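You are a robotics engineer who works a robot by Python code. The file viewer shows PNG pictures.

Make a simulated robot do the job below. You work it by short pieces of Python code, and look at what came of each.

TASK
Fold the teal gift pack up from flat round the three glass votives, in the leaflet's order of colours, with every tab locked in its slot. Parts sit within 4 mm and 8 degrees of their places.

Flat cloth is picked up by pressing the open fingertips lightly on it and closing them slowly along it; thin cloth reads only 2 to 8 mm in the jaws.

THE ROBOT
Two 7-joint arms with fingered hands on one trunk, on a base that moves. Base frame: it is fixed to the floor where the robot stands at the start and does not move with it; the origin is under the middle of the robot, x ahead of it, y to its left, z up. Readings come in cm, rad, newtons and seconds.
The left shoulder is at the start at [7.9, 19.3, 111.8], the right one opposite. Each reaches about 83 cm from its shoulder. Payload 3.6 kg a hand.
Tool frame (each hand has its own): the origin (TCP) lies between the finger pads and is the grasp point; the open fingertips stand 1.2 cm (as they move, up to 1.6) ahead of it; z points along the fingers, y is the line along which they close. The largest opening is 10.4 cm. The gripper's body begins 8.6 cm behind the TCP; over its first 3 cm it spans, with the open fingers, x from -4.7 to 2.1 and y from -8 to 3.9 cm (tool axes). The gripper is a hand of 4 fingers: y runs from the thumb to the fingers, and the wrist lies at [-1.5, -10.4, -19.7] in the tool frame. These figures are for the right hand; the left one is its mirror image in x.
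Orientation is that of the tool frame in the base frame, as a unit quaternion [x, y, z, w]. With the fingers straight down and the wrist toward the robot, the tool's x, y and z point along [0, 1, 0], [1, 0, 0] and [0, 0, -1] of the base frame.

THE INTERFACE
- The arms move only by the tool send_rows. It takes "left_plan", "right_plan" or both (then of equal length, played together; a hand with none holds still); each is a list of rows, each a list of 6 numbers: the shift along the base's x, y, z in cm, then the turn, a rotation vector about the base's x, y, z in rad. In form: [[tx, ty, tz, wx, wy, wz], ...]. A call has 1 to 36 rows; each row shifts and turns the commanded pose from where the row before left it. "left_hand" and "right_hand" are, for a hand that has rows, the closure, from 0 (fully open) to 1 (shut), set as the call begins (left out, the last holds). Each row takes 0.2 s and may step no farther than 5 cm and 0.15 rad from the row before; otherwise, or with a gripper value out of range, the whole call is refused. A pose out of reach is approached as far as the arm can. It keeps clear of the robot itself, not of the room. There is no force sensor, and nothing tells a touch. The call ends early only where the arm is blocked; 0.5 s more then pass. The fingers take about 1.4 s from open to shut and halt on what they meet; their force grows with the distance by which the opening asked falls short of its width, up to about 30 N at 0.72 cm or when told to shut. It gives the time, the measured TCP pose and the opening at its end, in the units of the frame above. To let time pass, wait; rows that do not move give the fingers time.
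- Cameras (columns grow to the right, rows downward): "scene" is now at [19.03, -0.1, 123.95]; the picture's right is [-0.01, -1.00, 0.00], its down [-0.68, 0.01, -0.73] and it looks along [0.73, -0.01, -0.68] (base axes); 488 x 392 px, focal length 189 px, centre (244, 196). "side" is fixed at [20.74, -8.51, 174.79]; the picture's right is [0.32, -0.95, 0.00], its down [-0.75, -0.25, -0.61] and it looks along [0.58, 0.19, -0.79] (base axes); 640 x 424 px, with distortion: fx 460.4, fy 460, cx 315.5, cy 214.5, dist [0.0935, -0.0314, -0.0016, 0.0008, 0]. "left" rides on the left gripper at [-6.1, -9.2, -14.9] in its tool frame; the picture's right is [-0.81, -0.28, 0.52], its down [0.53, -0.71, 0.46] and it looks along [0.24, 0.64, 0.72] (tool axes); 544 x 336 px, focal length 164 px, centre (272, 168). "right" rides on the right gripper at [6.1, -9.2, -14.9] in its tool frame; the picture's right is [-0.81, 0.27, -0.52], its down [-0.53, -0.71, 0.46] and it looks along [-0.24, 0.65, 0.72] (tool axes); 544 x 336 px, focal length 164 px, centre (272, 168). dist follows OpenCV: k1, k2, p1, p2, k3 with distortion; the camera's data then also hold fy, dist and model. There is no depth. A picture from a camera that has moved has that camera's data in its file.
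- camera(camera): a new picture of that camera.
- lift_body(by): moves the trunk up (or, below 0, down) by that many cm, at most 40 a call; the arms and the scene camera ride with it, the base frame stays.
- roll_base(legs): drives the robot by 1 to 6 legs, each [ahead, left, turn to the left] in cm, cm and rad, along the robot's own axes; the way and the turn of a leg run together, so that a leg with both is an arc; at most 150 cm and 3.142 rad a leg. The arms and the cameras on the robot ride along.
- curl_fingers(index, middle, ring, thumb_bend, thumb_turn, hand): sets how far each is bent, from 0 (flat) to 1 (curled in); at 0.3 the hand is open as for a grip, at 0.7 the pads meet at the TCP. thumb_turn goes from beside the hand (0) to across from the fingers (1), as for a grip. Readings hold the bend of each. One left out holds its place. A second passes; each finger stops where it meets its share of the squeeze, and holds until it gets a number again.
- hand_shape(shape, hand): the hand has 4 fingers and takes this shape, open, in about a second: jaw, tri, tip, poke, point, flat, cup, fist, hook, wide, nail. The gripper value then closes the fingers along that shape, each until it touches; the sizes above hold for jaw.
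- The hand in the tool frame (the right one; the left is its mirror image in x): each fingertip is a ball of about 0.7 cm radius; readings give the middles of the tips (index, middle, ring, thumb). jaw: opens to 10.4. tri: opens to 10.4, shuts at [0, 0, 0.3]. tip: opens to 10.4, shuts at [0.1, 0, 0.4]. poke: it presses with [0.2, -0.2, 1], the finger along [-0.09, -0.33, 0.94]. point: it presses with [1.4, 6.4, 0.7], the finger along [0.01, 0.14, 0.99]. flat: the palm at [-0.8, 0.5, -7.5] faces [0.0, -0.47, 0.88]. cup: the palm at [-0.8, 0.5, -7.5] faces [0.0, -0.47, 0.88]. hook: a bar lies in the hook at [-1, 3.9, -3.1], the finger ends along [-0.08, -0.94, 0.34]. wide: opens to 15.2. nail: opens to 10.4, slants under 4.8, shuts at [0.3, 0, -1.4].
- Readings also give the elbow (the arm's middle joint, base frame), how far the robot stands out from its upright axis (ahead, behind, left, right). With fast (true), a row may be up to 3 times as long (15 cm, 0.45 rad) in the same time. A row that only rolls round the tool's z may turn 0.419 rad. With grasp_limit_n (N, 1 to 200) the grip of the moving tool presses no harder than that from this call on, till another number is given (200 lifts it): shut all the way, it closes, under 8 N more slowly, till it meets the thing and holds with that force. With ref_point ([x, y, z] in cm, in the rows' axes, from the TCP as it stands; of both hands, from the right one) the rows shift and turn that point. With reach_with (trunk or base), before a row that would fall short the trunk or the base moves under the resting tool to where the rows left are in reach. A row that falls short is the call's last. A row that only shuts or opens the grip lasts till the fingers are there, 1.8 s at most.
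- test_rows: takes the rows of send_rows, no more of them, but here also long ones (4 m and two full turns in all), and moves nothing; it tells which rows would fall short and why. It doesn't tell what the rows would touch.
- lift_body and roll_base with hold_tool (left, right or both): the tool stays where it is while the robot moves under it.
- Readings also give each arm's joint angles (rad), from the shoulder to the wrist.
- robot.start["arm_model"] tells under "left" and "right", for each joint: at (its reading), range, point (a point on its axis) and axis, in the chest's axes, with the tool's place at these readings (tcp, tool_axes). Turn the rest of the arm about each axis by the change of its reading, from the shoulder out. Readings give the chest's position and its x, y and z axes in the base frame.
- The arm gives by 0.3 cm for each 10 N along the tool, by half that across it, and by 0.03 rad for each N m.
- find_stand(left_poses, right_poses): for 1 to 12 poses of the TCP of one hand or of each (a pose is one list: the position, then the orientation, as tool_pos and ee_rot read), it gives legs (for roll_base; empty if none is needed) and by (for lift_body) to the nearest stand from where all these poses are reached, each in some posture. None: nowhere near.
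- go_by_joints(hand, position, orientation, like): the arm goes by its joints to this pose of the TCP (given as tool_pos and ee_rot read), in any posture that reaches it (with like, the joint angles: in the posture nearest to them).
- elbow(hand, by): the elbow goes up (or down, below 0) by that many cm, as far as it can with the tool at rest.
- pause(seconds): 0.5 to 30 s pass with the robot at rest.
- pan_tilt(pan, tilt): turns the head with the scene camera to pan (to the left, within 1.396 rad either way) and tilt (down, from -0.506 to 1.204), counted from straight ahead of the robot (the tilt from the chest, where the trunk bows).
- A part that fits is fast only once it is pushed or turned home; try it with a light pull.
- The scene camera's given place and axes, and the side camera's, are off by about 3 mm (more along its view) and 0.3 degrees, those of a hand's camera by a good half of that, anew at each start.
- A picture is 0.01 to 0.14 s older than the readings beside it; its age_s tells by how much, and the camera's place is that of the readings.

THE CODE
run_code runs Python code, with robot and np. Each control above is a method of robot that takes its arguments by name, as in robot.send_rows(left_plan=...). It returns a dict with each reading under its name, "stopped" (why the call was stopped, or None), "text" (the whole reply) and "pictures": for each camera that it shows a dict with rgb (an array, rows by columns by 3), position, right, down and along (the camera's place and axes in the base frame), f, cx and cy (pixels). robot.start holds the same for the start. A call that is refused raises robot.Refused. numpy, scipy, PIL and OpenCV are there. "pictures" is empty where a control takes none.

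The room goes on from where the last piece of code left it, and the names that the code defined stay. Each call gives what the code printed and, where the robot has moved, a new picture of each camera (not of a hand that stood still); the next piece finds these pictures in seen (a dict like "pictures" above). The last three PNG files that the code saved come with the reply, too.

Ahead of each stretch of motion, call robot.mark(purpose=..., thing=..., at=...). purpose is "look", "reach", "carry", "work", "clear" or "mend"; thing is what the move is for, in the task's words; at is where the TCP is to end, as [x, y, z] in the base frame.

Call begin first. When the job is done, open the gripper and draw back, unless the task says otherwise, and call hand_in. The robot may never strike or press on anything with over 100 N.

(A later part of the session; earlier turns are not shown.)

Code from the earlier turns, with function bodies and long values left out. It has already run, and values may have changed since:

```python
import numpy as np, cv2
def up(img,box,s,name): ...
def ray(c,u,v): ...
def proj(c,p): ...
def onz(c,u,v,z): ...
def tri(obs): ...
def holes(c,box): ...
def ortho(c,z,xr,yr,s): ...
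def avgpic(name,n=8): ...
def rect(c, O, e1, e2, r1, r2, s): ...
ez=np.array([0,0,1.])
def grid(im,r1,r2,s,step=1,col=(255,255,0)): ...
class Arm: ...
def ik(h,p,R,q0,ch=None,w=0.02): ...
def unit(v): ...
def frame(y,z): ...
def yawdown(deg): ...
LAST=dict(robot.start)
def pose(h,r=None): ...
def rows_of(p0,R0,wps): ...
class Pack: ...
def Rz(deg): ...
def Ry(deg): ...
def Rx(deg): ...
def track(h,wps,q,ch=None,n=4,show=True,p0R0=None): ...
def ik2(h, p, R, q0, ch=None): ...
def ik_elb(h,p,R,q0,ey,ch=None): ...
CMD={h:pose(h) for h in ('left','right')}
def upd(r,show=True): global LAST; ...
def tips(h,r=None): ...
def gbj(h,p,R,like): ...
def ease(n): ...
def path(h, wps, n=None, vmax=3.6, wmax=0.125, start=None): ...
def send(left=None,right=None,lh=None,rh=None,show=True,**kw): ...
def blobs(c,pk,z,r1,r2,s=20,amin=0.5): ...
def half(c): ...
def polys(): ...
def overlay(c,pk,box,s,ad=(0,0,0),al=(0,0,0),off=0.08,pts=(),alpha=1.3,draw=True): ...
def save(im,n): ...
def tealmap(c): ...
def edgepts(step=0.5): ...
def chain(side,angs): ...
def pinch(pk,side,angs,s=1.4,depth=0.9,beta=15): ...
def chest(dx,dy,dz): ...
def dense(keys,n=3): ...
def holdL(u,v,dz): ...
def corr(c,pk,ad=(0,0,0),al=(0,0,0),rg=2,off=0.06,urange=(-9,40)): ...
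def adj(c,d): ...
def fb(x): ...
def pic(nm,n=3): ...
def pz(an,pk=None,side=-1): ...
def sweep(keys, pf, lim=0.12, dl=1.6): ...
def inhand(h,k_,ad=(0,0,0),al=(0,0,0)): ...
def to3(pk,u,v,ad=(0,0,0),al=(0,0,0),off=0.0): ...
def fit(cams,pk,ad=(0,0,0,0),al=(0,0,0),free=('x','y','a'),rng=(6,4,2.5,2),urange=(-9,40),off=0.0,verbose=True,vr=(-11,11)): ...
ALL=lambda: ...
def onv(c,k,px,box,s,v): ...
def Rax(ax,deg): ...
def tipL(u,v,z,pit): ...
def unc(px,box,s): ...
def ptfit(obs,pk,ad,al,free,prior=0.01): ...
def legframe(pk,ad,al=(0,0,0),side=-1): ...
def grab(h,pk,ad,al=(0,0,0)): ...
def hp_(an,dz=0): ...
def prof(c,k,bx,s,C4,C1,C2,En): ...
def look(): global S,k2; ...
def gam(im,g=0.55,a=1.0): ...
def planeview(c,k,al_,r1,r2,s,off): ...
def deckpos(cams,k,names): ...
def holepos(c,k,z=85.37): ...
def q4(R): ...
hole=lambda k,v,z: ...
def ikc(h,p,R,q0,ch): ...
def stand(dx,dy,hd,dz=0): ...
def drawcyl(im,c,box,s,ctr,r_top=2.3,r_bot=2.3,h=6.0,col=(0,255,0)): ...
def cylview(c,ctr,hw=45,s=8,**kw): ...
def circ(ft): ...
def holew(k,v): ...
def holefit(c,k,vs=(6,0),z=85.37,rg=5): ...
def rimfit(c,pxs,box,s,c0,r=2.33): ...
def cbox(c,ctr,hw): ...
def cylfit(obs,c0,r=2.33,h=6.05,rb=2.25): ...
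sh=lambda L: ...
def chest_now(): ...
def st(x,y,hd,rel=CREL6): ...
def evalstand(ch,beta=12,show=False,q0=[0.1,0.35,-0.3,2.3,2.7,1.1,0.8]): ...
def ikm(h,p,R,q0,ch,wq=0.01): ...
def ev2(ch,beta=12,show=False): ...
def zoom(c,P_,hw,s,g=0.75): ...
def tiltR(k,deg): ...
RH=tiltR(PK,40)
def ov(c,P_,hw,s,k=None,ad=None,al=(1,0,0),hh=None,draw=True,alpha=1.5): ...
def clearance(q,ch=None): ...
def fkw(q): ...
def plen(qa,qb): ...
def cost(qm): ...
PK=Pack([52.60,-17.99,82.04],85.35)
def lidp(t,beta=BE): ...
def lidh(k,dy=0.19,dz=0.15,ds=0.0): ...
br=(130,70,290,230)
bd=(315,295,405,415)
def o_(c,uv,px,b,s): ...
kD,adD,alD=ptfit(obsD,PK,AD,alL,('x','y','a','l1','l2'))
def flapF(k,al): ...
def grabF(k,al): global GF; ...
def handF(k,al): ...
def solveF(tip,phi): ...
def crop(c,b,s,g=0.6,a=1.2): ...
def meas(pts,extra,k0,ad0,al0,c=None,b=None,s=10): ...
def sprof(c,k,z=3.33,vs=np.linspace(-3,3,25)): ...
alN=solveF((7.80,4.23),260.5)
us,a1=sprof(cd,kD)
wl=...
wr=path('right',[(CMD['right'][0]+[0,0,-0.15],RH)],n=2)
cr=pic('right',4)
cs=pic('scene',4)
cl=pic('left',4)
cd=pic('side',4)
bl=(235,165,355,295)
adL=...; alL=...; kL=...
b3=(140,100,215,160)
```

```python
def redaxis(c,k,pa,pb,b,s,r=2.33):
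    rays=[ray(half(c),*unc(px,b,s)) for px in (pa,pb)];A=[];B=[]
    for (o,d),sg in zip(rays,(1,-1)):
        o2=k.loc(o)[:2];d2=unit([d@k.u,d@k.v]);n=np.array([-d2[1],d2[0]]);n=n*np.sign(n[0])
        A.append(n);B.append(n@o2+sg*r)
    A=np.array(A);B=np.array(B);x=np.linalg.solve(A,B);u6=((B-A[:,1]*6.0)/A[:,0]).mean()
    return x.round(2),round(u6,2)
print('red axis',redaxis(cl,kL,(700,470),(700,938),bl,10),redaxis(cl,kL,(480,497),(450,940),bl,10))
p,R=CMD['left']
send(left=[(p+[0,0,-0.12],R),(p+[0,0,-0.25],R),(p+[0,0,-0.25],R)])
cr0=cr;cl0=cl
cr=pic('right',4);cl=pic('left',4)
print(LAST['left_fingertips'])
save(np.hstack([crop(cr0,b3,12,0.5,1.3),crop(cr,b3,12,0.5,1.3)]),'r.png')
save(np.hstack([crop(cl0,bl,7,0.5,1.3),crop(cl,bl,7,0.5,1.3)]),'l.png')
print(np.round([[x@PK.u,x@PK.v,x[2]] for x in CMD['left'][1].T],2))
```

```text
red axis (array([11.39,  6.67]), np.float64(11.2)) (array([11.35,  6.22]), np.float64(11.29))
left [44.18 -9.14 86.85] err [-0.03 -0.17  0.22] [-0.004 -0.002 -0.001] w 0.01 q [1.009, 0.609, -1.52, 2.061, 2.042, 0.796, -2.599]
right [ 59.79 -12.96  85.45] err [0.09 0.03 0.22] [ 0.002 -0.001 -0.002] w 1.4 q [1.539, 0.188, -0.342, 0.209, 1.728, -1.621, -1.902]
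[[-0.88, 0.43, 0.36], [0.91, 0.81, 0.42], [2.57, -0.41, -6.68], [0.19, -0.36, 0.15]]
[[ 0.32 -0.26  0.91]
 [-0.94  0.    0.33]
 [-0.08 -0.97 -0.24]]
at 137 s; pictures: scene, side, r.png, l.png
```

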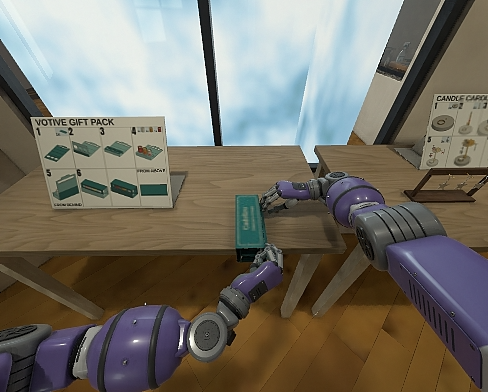

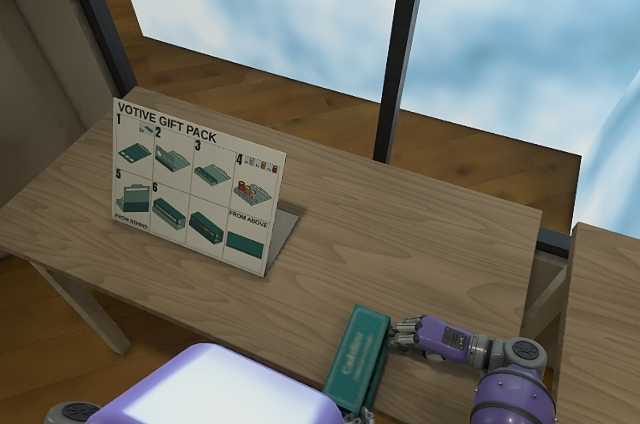

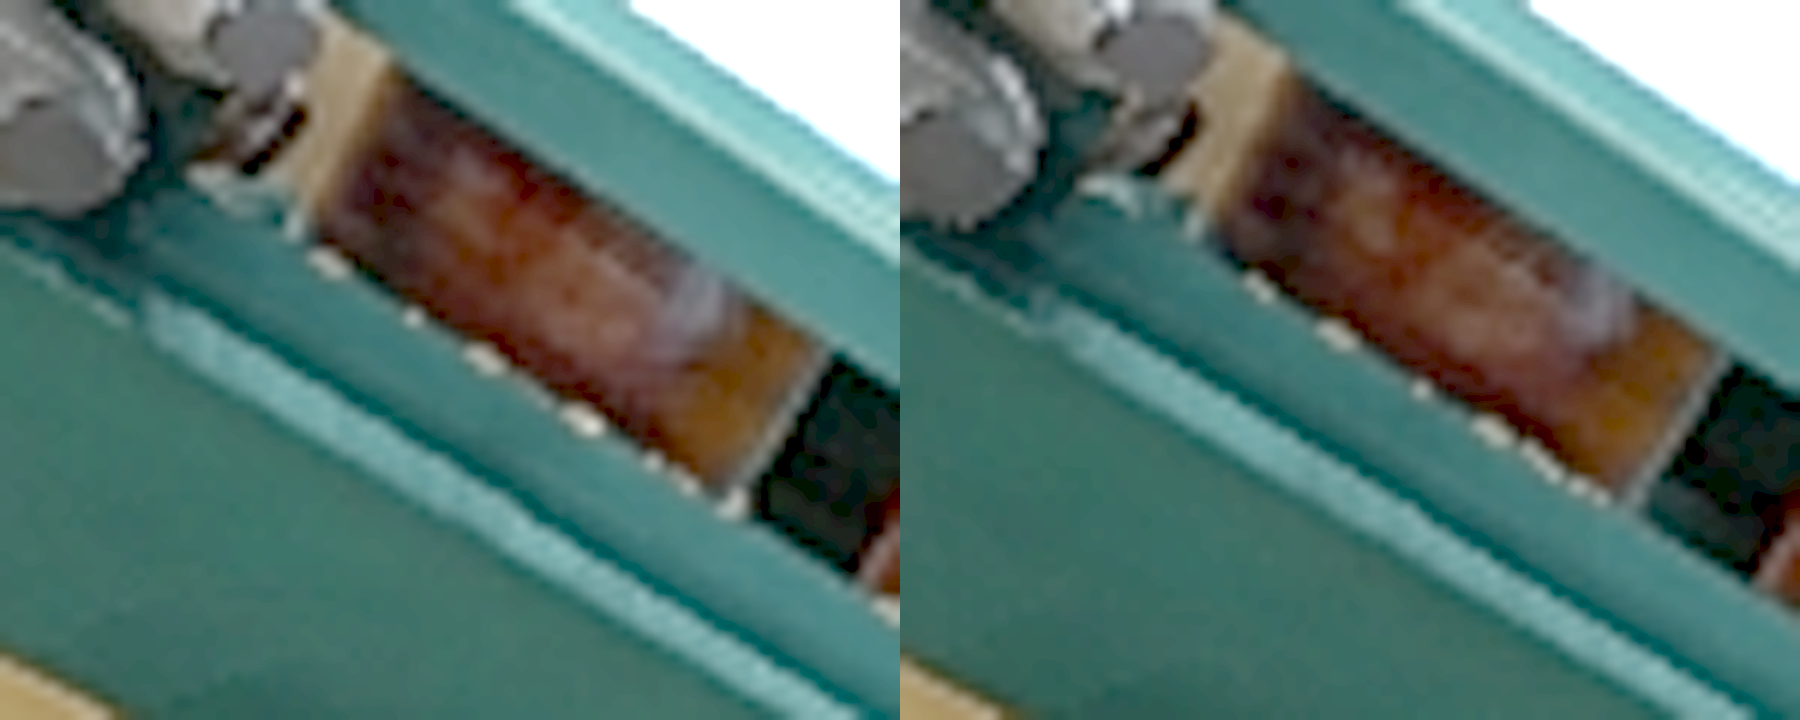

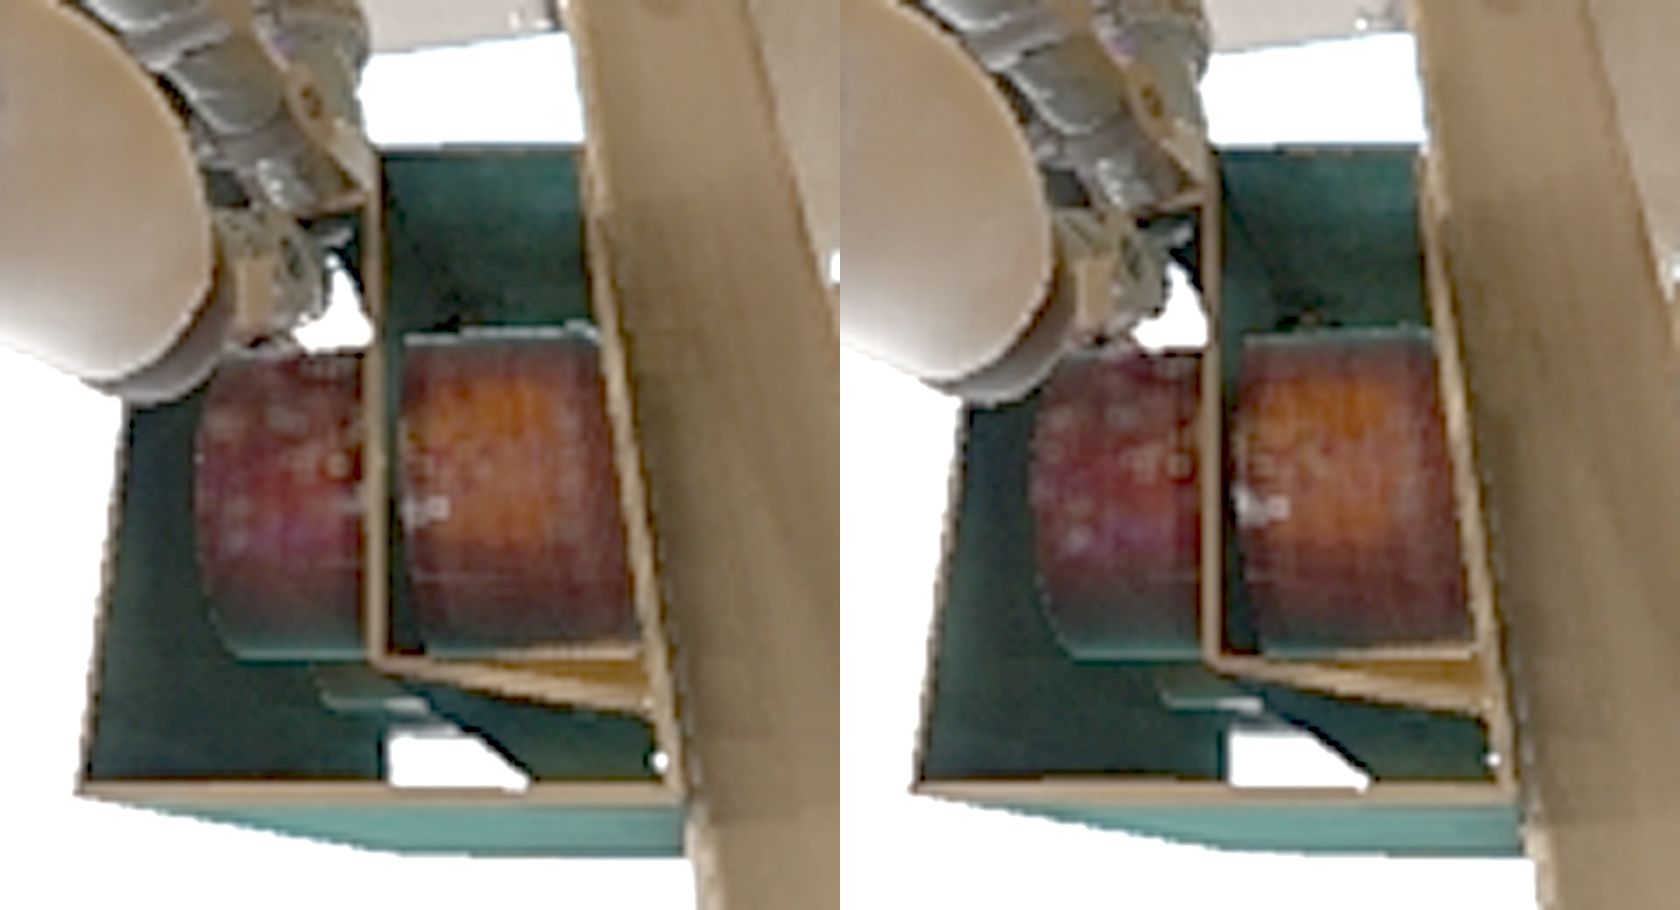

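```python
def sqR(k,rho,beta=15):
    a=np.radians(rho);b_=np.radians(beta);y=-k.u*np.cos(a)+ez*np.sin(a);D=-k.u*np.sin(a)-ez*np.cos(a)
    return frame(y,-k.v*np.cos(b_)+D*np.sin(b_))
RS=sqR(kL,9);thumb=kL.w(16.28,8.85,0.47);pS=thumb+RS@np.array([0,5.03,-0.28])
print(kL.loc(pS).round(2),[kL.loc(pS+RS@np.array(t)).round(2) for t in ([-0.88,5.03,0.4],[0.88,5.03,0.38])])
p,R=CMD['left'];pb_=p+[0,0,0.22]
w1=[(pb_,R),(pb_,R),(pb_-0.9*R[:,2],R),(pb_-2.2*R[:,2],R),(pb_-3.0*R[:,2]+0.3*kL.u,R)]
w2=path('left',[(pS-2.9*RS[:,2],RS),(pS,RS)],start=w1[-1],vmax=1.3)
pr0=CMD['right'][0]
print(robot.test_rows(left_plan=rows_of(p,R,w1+w2))['text'][:200]);print([kL.loc(a[0]).round(1) for a in w1+w2])
```

```text
[11.32  9.12  1.33] [array([6.21, 8.96, 1.17]), array([6.47, 8.53, 2.86])]
every row is in reach
left fingertips at the last pose, as now bent (base frame): [[44.7, -6.4, 82.5], [45.3, -6.5, 84.3], [39.1, -4.4, 87.4], [45.0, -5.5, 83.5]]
[array([8.2, 9.4, 4.8]), array([8.2, 9.4, 4.8]), array([ 8.3, 10.2,  5. ]), array([ 8.4, 11.5,  5.3]), array([ 8.8, 12.3,  5.5]), array([ 9.3, 12.3,  4.9]), array([10.3, 12.3,  3.9]), array([11. , 12.2,  3. ]), array([11.4, 12. ,  2.3]), array([11.5, 11.7,  1.9]), array([11.5, 10.8,  1.5]), array([11.4,  9.7,  1.4]), array([11.3,  9.1,  1.3])]
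at 137 s; pictures: scene, side
```

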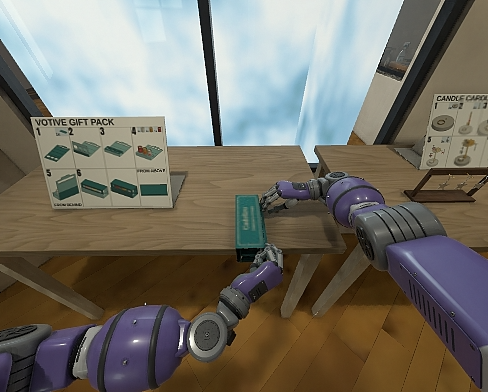

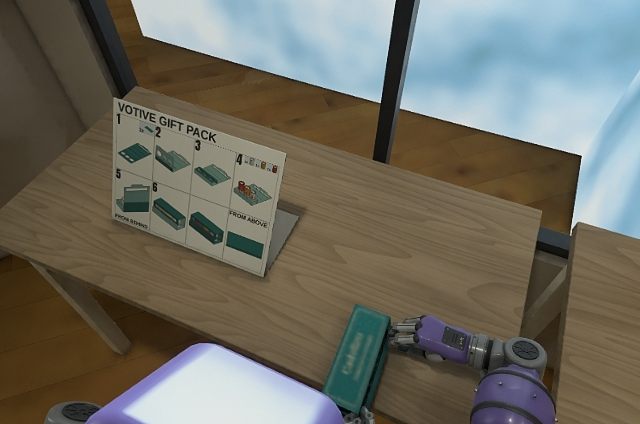

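```python
robot.mark(purpose='clear',thing="teal gift pack's flap",at=w1[-1][0].tolist())
send(left=w1,lh=0.89)
cr0=cr;cl0=cl
cr=pic('right',4);cl=pic('left',5)
save(np.hstack([crop(cr0,b3,12,0.5,1.3),crop(cr,b3,12,0.5,1.3)]),'r.png')
bl=(240,170,350,285)
save(crop(cl,bl,11,0.5,1.3),'l.png')
```

```text
left [41.31 -8.17 87.59] err [-0.05  0.02  0.  ] [-0.004  0.003  0.001] w 1.21 q [0.983, 0.644, -1.564, 2.152, 2.035, 0.859, -2.648]
right [ 59.79 -12.96  85.45] err [0.09 0.03 0.22] [0.003 0.    0.   ] w 1.4 q [1.545, 0.187, -0.344, 0.195, 1.726, -1.623, -1.909]
at 139 s; pictures: scene, left, side, r.png, l.png
```

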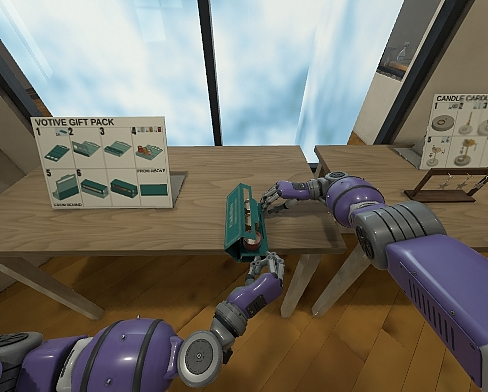

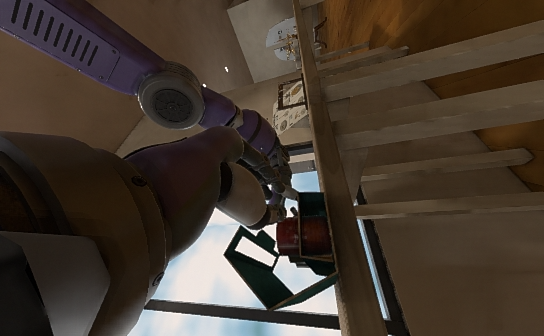

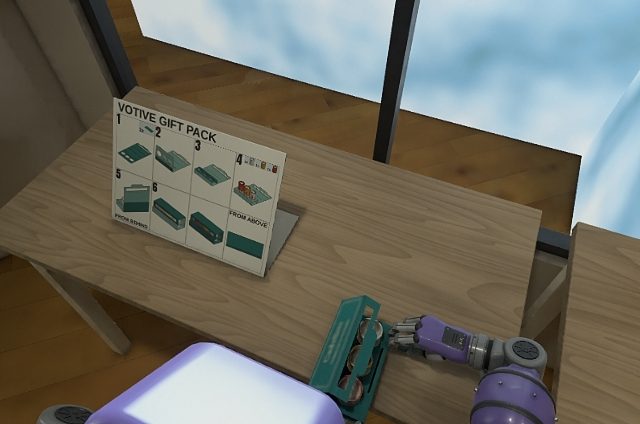

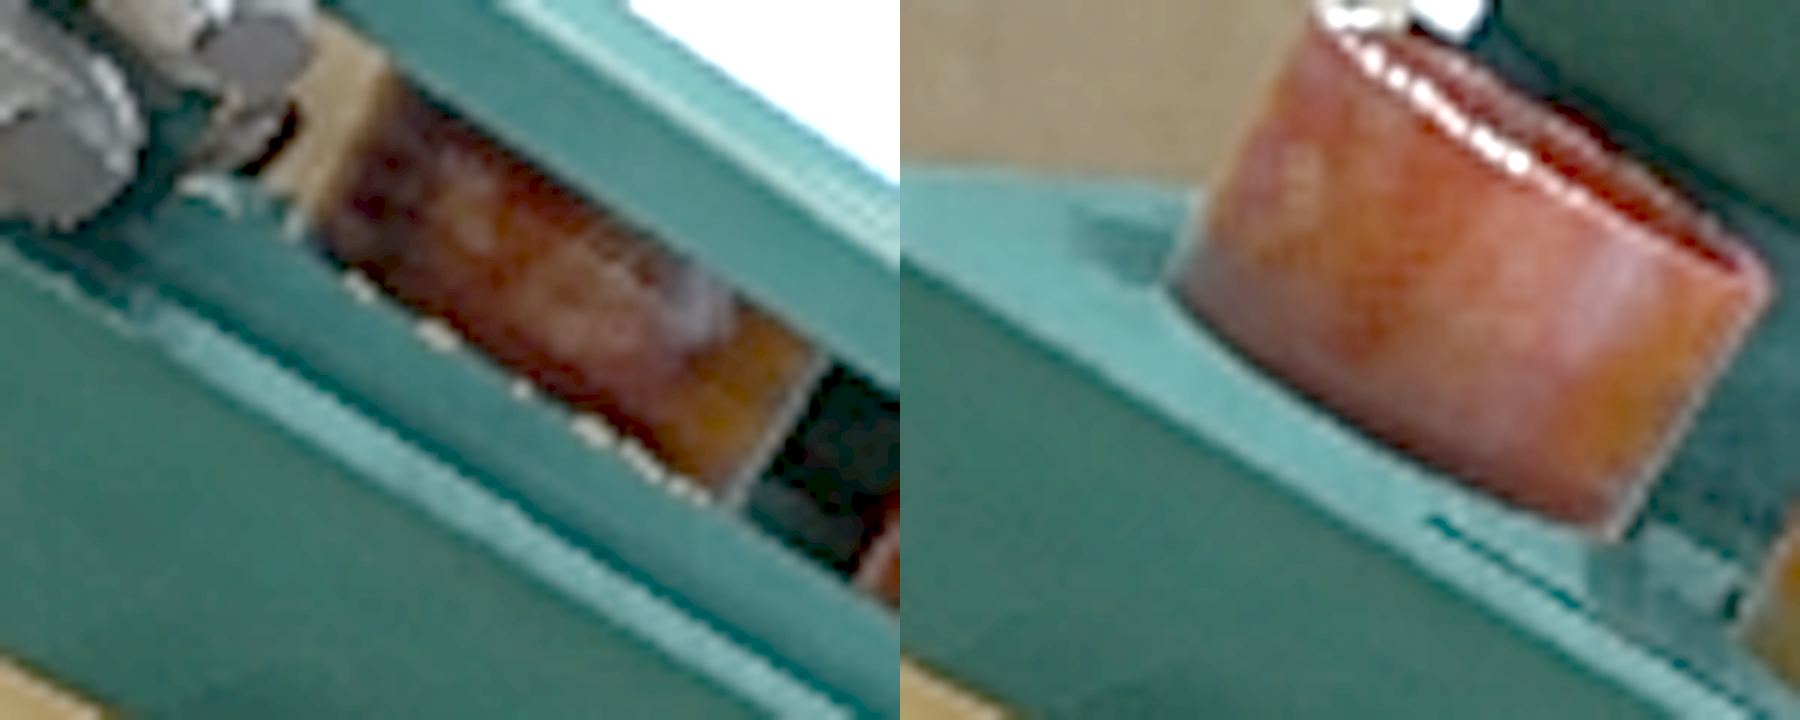

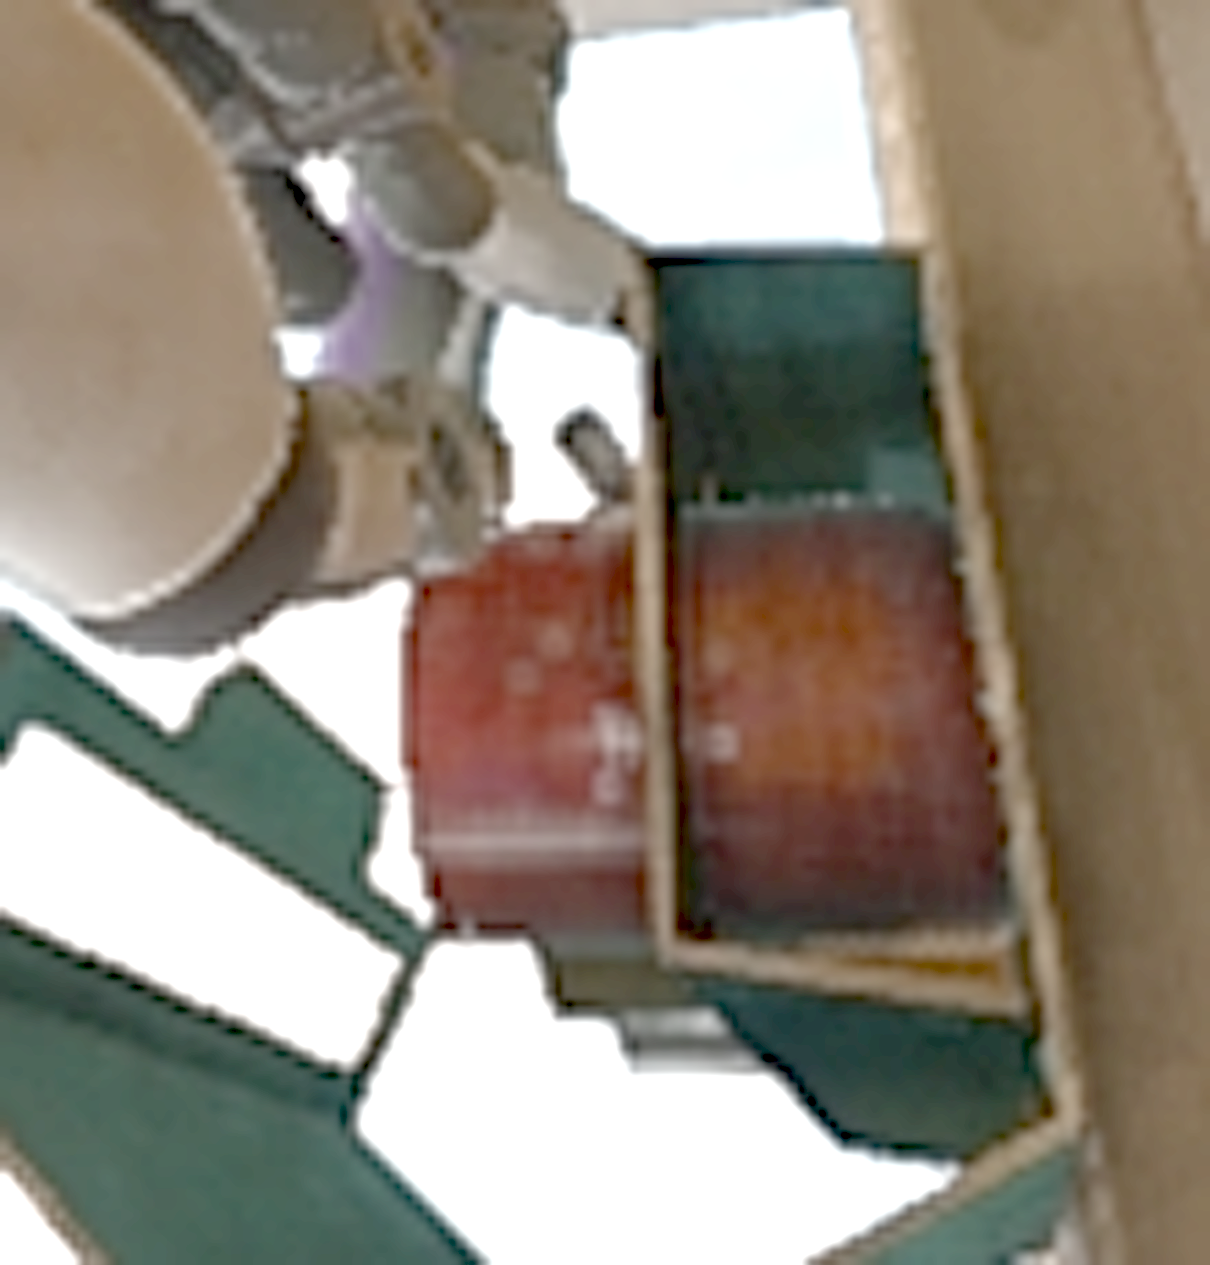

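```python
cs=pic('scene',4);cd=pic('side',5);cl=pic('left',8)
bl=(215,180,350,320)
save(crop(cl,bl,10,0.55,1.25),'l.png')
bd=(300,285,405,424)
save(crop(cd,bd,9,0.6,1.1),'s.png')
```

```text
at 139 s; pictures: l.png, s.png
```

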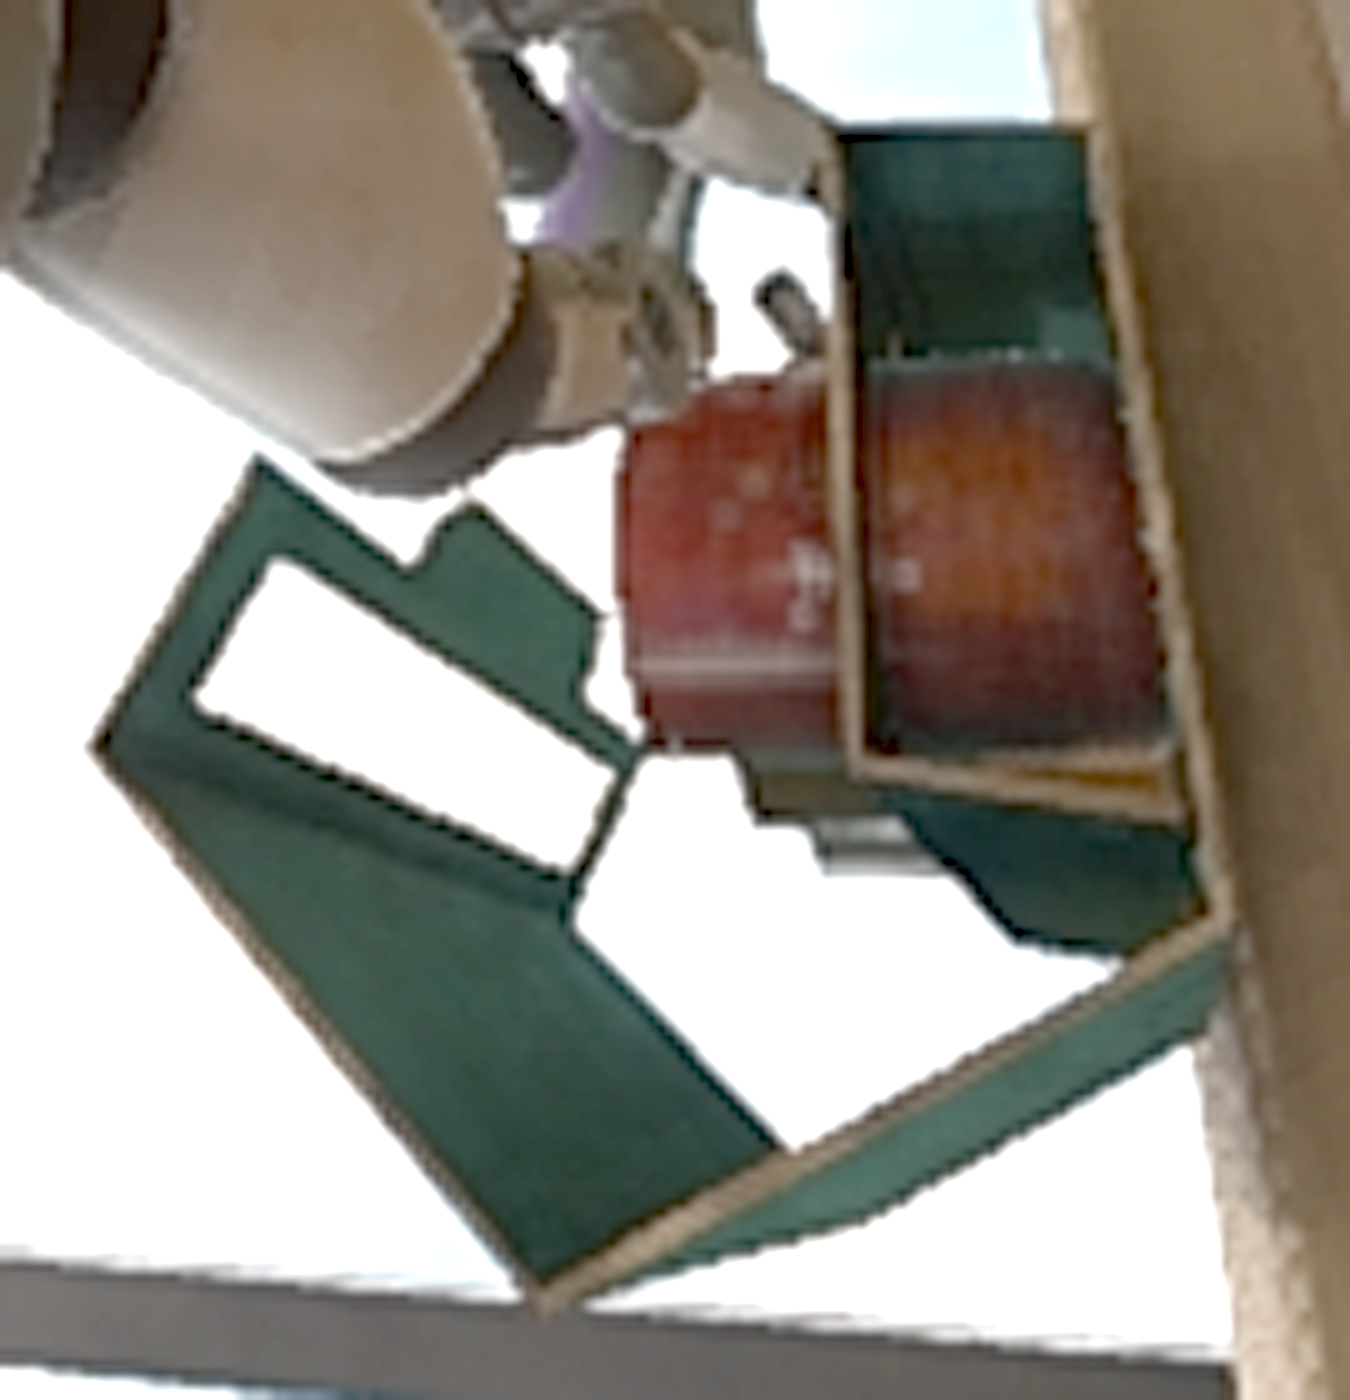

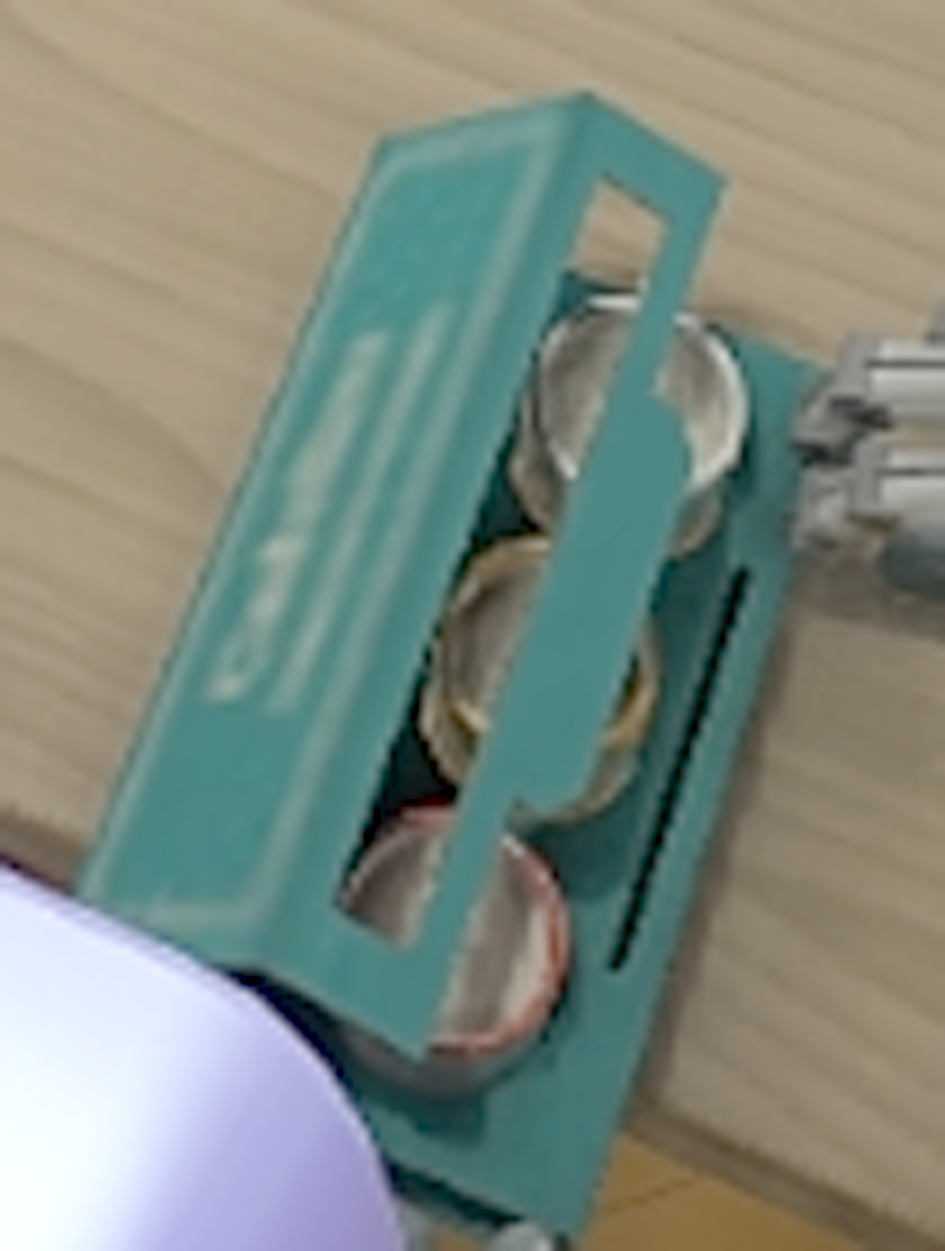

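```python
pts={'C1':(1098,128),'C2':(830,130),'C3':(857,765),'leg':(1178,808),'C4':(1222,918),'C5':(543,1296),'C6':(97,745),'E6':(257,456),'C6f':(570,925),'E6f':(645,748),'C5f':(872,1218),'C4f':(1205,1030)}
kL,adL,alL=meas(pts,[],kL,adL,(62,65,90))
Q={k:onv(cl,kL,px,bl,10,9.8) for k,px in pts.items() if not k.endswith('f')};print({k:v.round(2) for k,v in Q.items()})
for a,b_ in (('C1','C2'),('C2','C3'),('leg','C3'),('C1','C4'),('C4','C5'),('C5','C6'),('C6','E6')): print(a,b_,np.linalg.norm(Q[a]-Q[b_]).round(2),np.degrees(np.arctan2(*(Q[b_]-Q[a])[::-1])).round(1))
def tanu(c,k,px,b,s,v,sg,r=2.33):
    o,d=ray(half(c),*unc(px,b,s));o2=k.loc(o)[:2];d2=unit([d@k.u,d@k.v]);n=np.array([-d2[1],d2[0]]);n=n*np.sign(n[0])
    return round((n@o2+sg*r-n[1]*v)/n[0],2)
print('red',tanu(cl,kL,(780,372),bl,10,6,1),tanu(cl,kL,(1000,356),bl,10,6,1),tanu(cl,kL,(700,755),bl,10,6,-1),tanu(cl,kL,(1100,755),bl,10,6,-1))
print('amber',tanu(cl,kL,(785,825),bl,10,0,-1),'white',tanu(cl,kL,(880,875),bl,10,-6,-1))
obsD=[o_(cd,uv,px,bd,9) for uv,px in [((22.5,-9.8),(380,142)),((29.7,-9.8),(587,90)),((33.35,-9.8),(727,181)),((33.35,9.8),(422,1060)),((3.3,4.6),(617,970)),((3.3,-4.6),(741,568))]]
kD,adD,alD=ptfit(obsD,kL,adL,alL,('x','y','a','l1','l2','l3'))
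print(kL.O,kL.ang,kD.O,kD.ang)
im=overlay(cd,kD,bd,9,adD,alD,0.0,alpha=1.6)
for v in (6,0,-6): im=drawcyl(im,cd,np.array(bd),9,kD.w(11.55,v,6.13),col=(255,0,255))
save(im,'s.png')
```

```text
{'x': 53.07, 'y': -17.98, 'z': 82.11, 'a': 86.03, 'd1': 83.74, 'd2': 95.93, 'l1': 64.56, 'l2': 62.99, 'l3': 76.64, 'd3': 83.58} [-0.3  0.1 -0.3 -0.1  0.1  0.1 -0.1  0.   0.3 -0.   0.4 -0.2 -0.3  0.6  0.1 -0.3  0.4  0.   0.3 -0.4 -0.5  0.2 -0.   0.2]
tip [ 9.42 -0.    9.92] E6 [10.79 -0.   10.53] C6 [14.12 -0.   12.03] slot [7.9  0.   3.24] phi 204.2
{'C1': array([ 7.39, -0.04]), 'C2': array([7.07, 3.19]), 'C3': array([14.26,  3.28]), 'leg': array([14.62,  0.25]), 'C4': array([15.5 ,  0.02]), 'C5': array([18.52,  6.35]), 'C6': array([14.06, 12.  ]), 'E6': array([10.83, 10.54])}
C1 C2 3.25 95.8
C2 C3 7.19 0.7
leg C3 3.04 96.8
C1 C4 8.11 0.4
C4 C5 7.02 64.5
C5 C6 7.2 128.3
C6 E6 3.54 -155.7
red 11.22 11.19 11.19 11.19
amber 11.19 white 11.19
{'x': 52.74, 'y': -17.87, 'a': 86.24, 'l1': 65.04, 'l2': 63.35, 'l3': 77.64} [ 0.1 -0.3  0.1  0.1 -0.2 -0.3  0.   0.2 -0.2  0.1  0.2  0.1]
[ 53.066 -17.979  82.106] 86.02999702174748 [ 52.736 -17.872  82.106] 86.23839724336551
at 139 s; pictures: s.png
```

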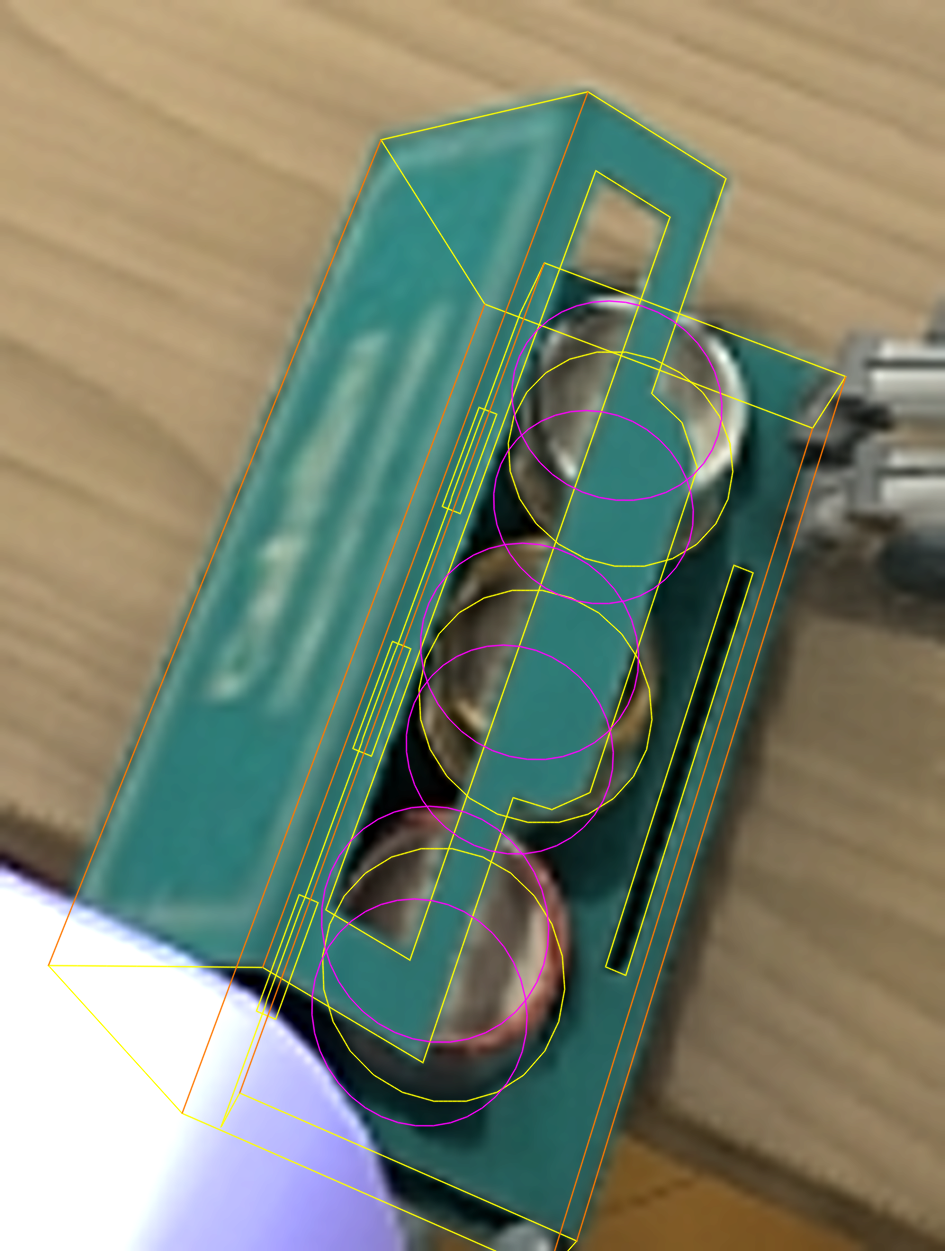

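```python
PK=Pack([52.9,-17.92,82.08],85.95)
RS=sqR(PK,12);thumb=PK.w(16.32,8.8,0.0);pS=thumb+RS@np.array([0,5.05,-0.28])
print(PK.loc(pS).round(2),[PK.loc(pS+RS@np.array(t)).round(2) for t in ([-0.88,5.03,0.4],[0.88,5.03,0.38])])
w2=path('left',[(pS-3.1*RS[:,2],RS),(pS,RS)],n=11)
prH=CMD['right'][0].copy();wr=path('right',[(prH+[0,0,0.9]-0.15*PK.u,RH)],n=4)
print([PK.loc(a[0]).round(1) for a in w2])
robot.mark(purpose='mend',thing="teal gift pack (press the leaning deck square)",at=pS.tolist())
send(left=w2,right=wr,lh=0.0)
print([PK.loc(t).round(2) for t in tips('left')])
cl=pic('left',6);cs=pic('scene',4);cd=pic('side',5);cr=pic('right',4)
save(ov(cl,PK.w(12,9.8,3),75,8,k=PK,ad=adL,al=alL,alpha=2.2),'l.png')
```

```text
[11.4   9.07  1.12] [array([6.28, 8.91, 1.23]), array([6.63, 8.48, 2.9 ])]
[array([ 9.3, 12.2,  5.1]), array([10. , 12.3,  4.3]), array([10.6, 12.3,  3.5]), array([11.1, 12.2,  2.9]), array([11.4, 12.2,  2.4]), array([11.6, 12.1,  2. ]), array([11.6, 11.8,  1.7]), array([11.6, 11.2,  1.4]), array([11.6, 10.3,  1.2]), array([11.5,  9.5,  1.1]), array([11.4,  9.1,  1.1])]
left [44.65 -5.83 83.32] err [-0.01  0.08  0.12] [-0.004 -0.003 -0.004] w 9.64 q [1.012, 0.675, -1.559, 2.018, 2.033, 0.777, -2.618]
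right [ 59.65 -13.14  86.28] err [-0.04 -0.    0.15] [0.003 0.    0.   ] w 1.4 q [1.475, 0.215, -0.311, 0.375, 1.714, -1.62, -1.803]
[array([5.64, 9.07, 1.6 ]), array([5.85, 8.53, 3.08]), array([12.99, 13.75,  4.76]), array([17.24,  8.92, -0.07])]
at 142 s; pictures: scene, right, left, side, l.png
```

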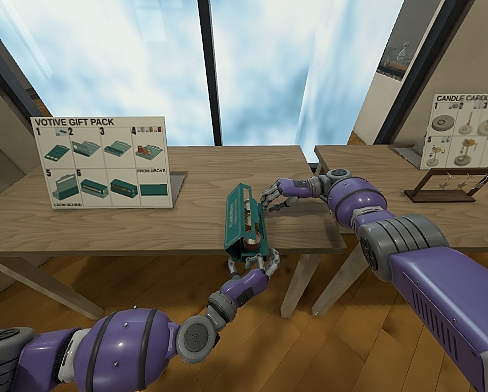

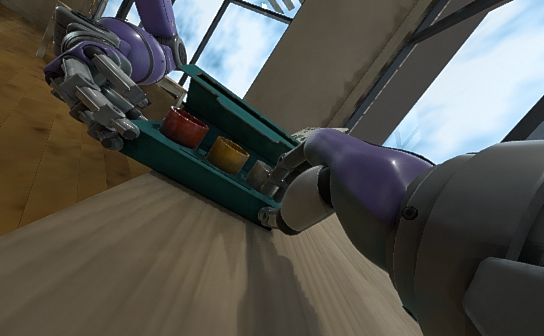

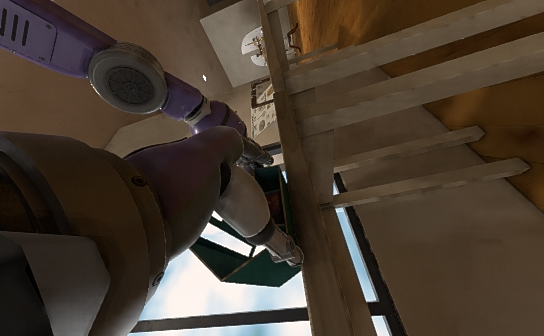

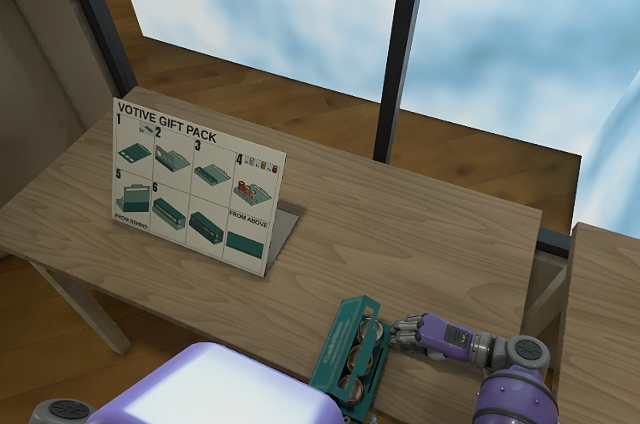

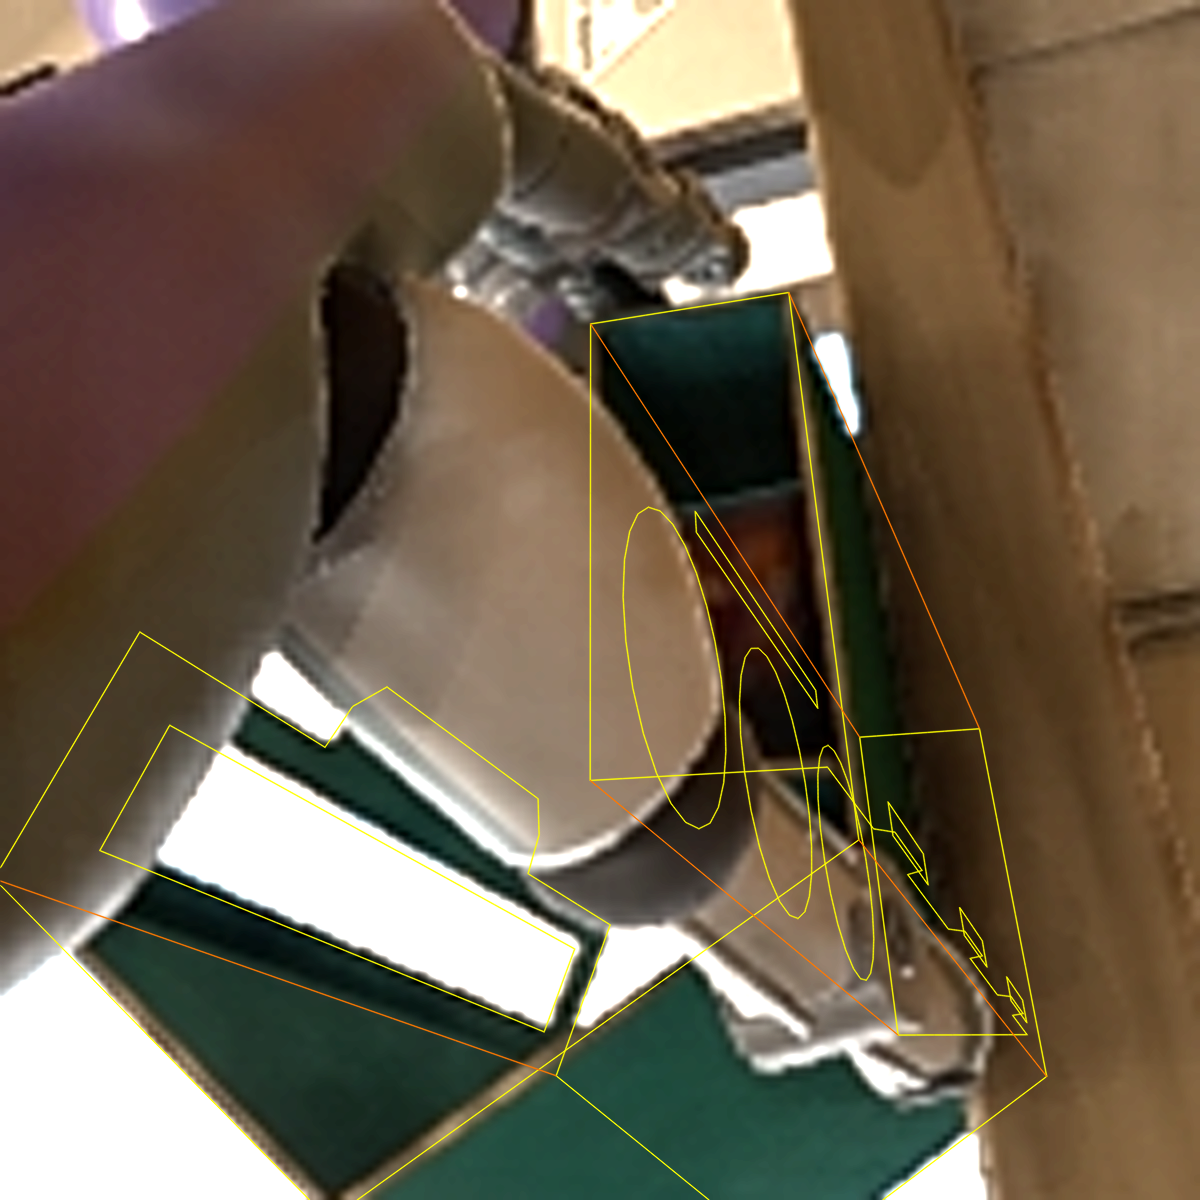

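```python
cl0=cl;cs0=cs;cd0=cd;cr0=cr
send(left=[CMD['left']]*2,lh=0.225)
print([PK.loc(t).round(2) for t in tips('left')],LAST['left_fingertips'])
cl=pic('left',6);cs=pic('scene',4);cd=pic('side',5);cr=pic('right',4)
b4=(240,145,310,275)
save(np.hstack([crop(cl0,b4,10,0.5,1.4),crop(cl,b4,10,0.5,1.4)]),'l.png')
save(np.hstack([crop(cd0,bd,8,0.6,1.1),crop(cd,bd,8,0.6,1.1)]),'s.png')
```

```text
left [44.64 -5.84 83.33] err [-0.02  0.07  0.13] [ 0.001  0.003 -0.004] w 8.79 q [1.014, 0.674, -1.56, 2.023, 2.047, 0.778, -2.632]
right [ 59.65 -13.14  86.29] err [-0.04 -0.    0.16] [0.003 0.    0.   ] w 1.4 q [1.475, 0.216, -0.311, 0.375, 1.714, -1.62, -1.803]
[array([6.54, 8.82, 1.38]), array([6.43, 8.49, 3.09]), array([13.01, 14.49,  5.07]), array([15.92,  8.68,  0.2 ])] [[-0.79, 4.85, 0.51], [0.89, 5.31, 0.4], [2.5, -0.7, -6.28], [0.0, -4.58, 0.41]]
at 146 s; pictures: scene, left, side, l.png, s.png
```

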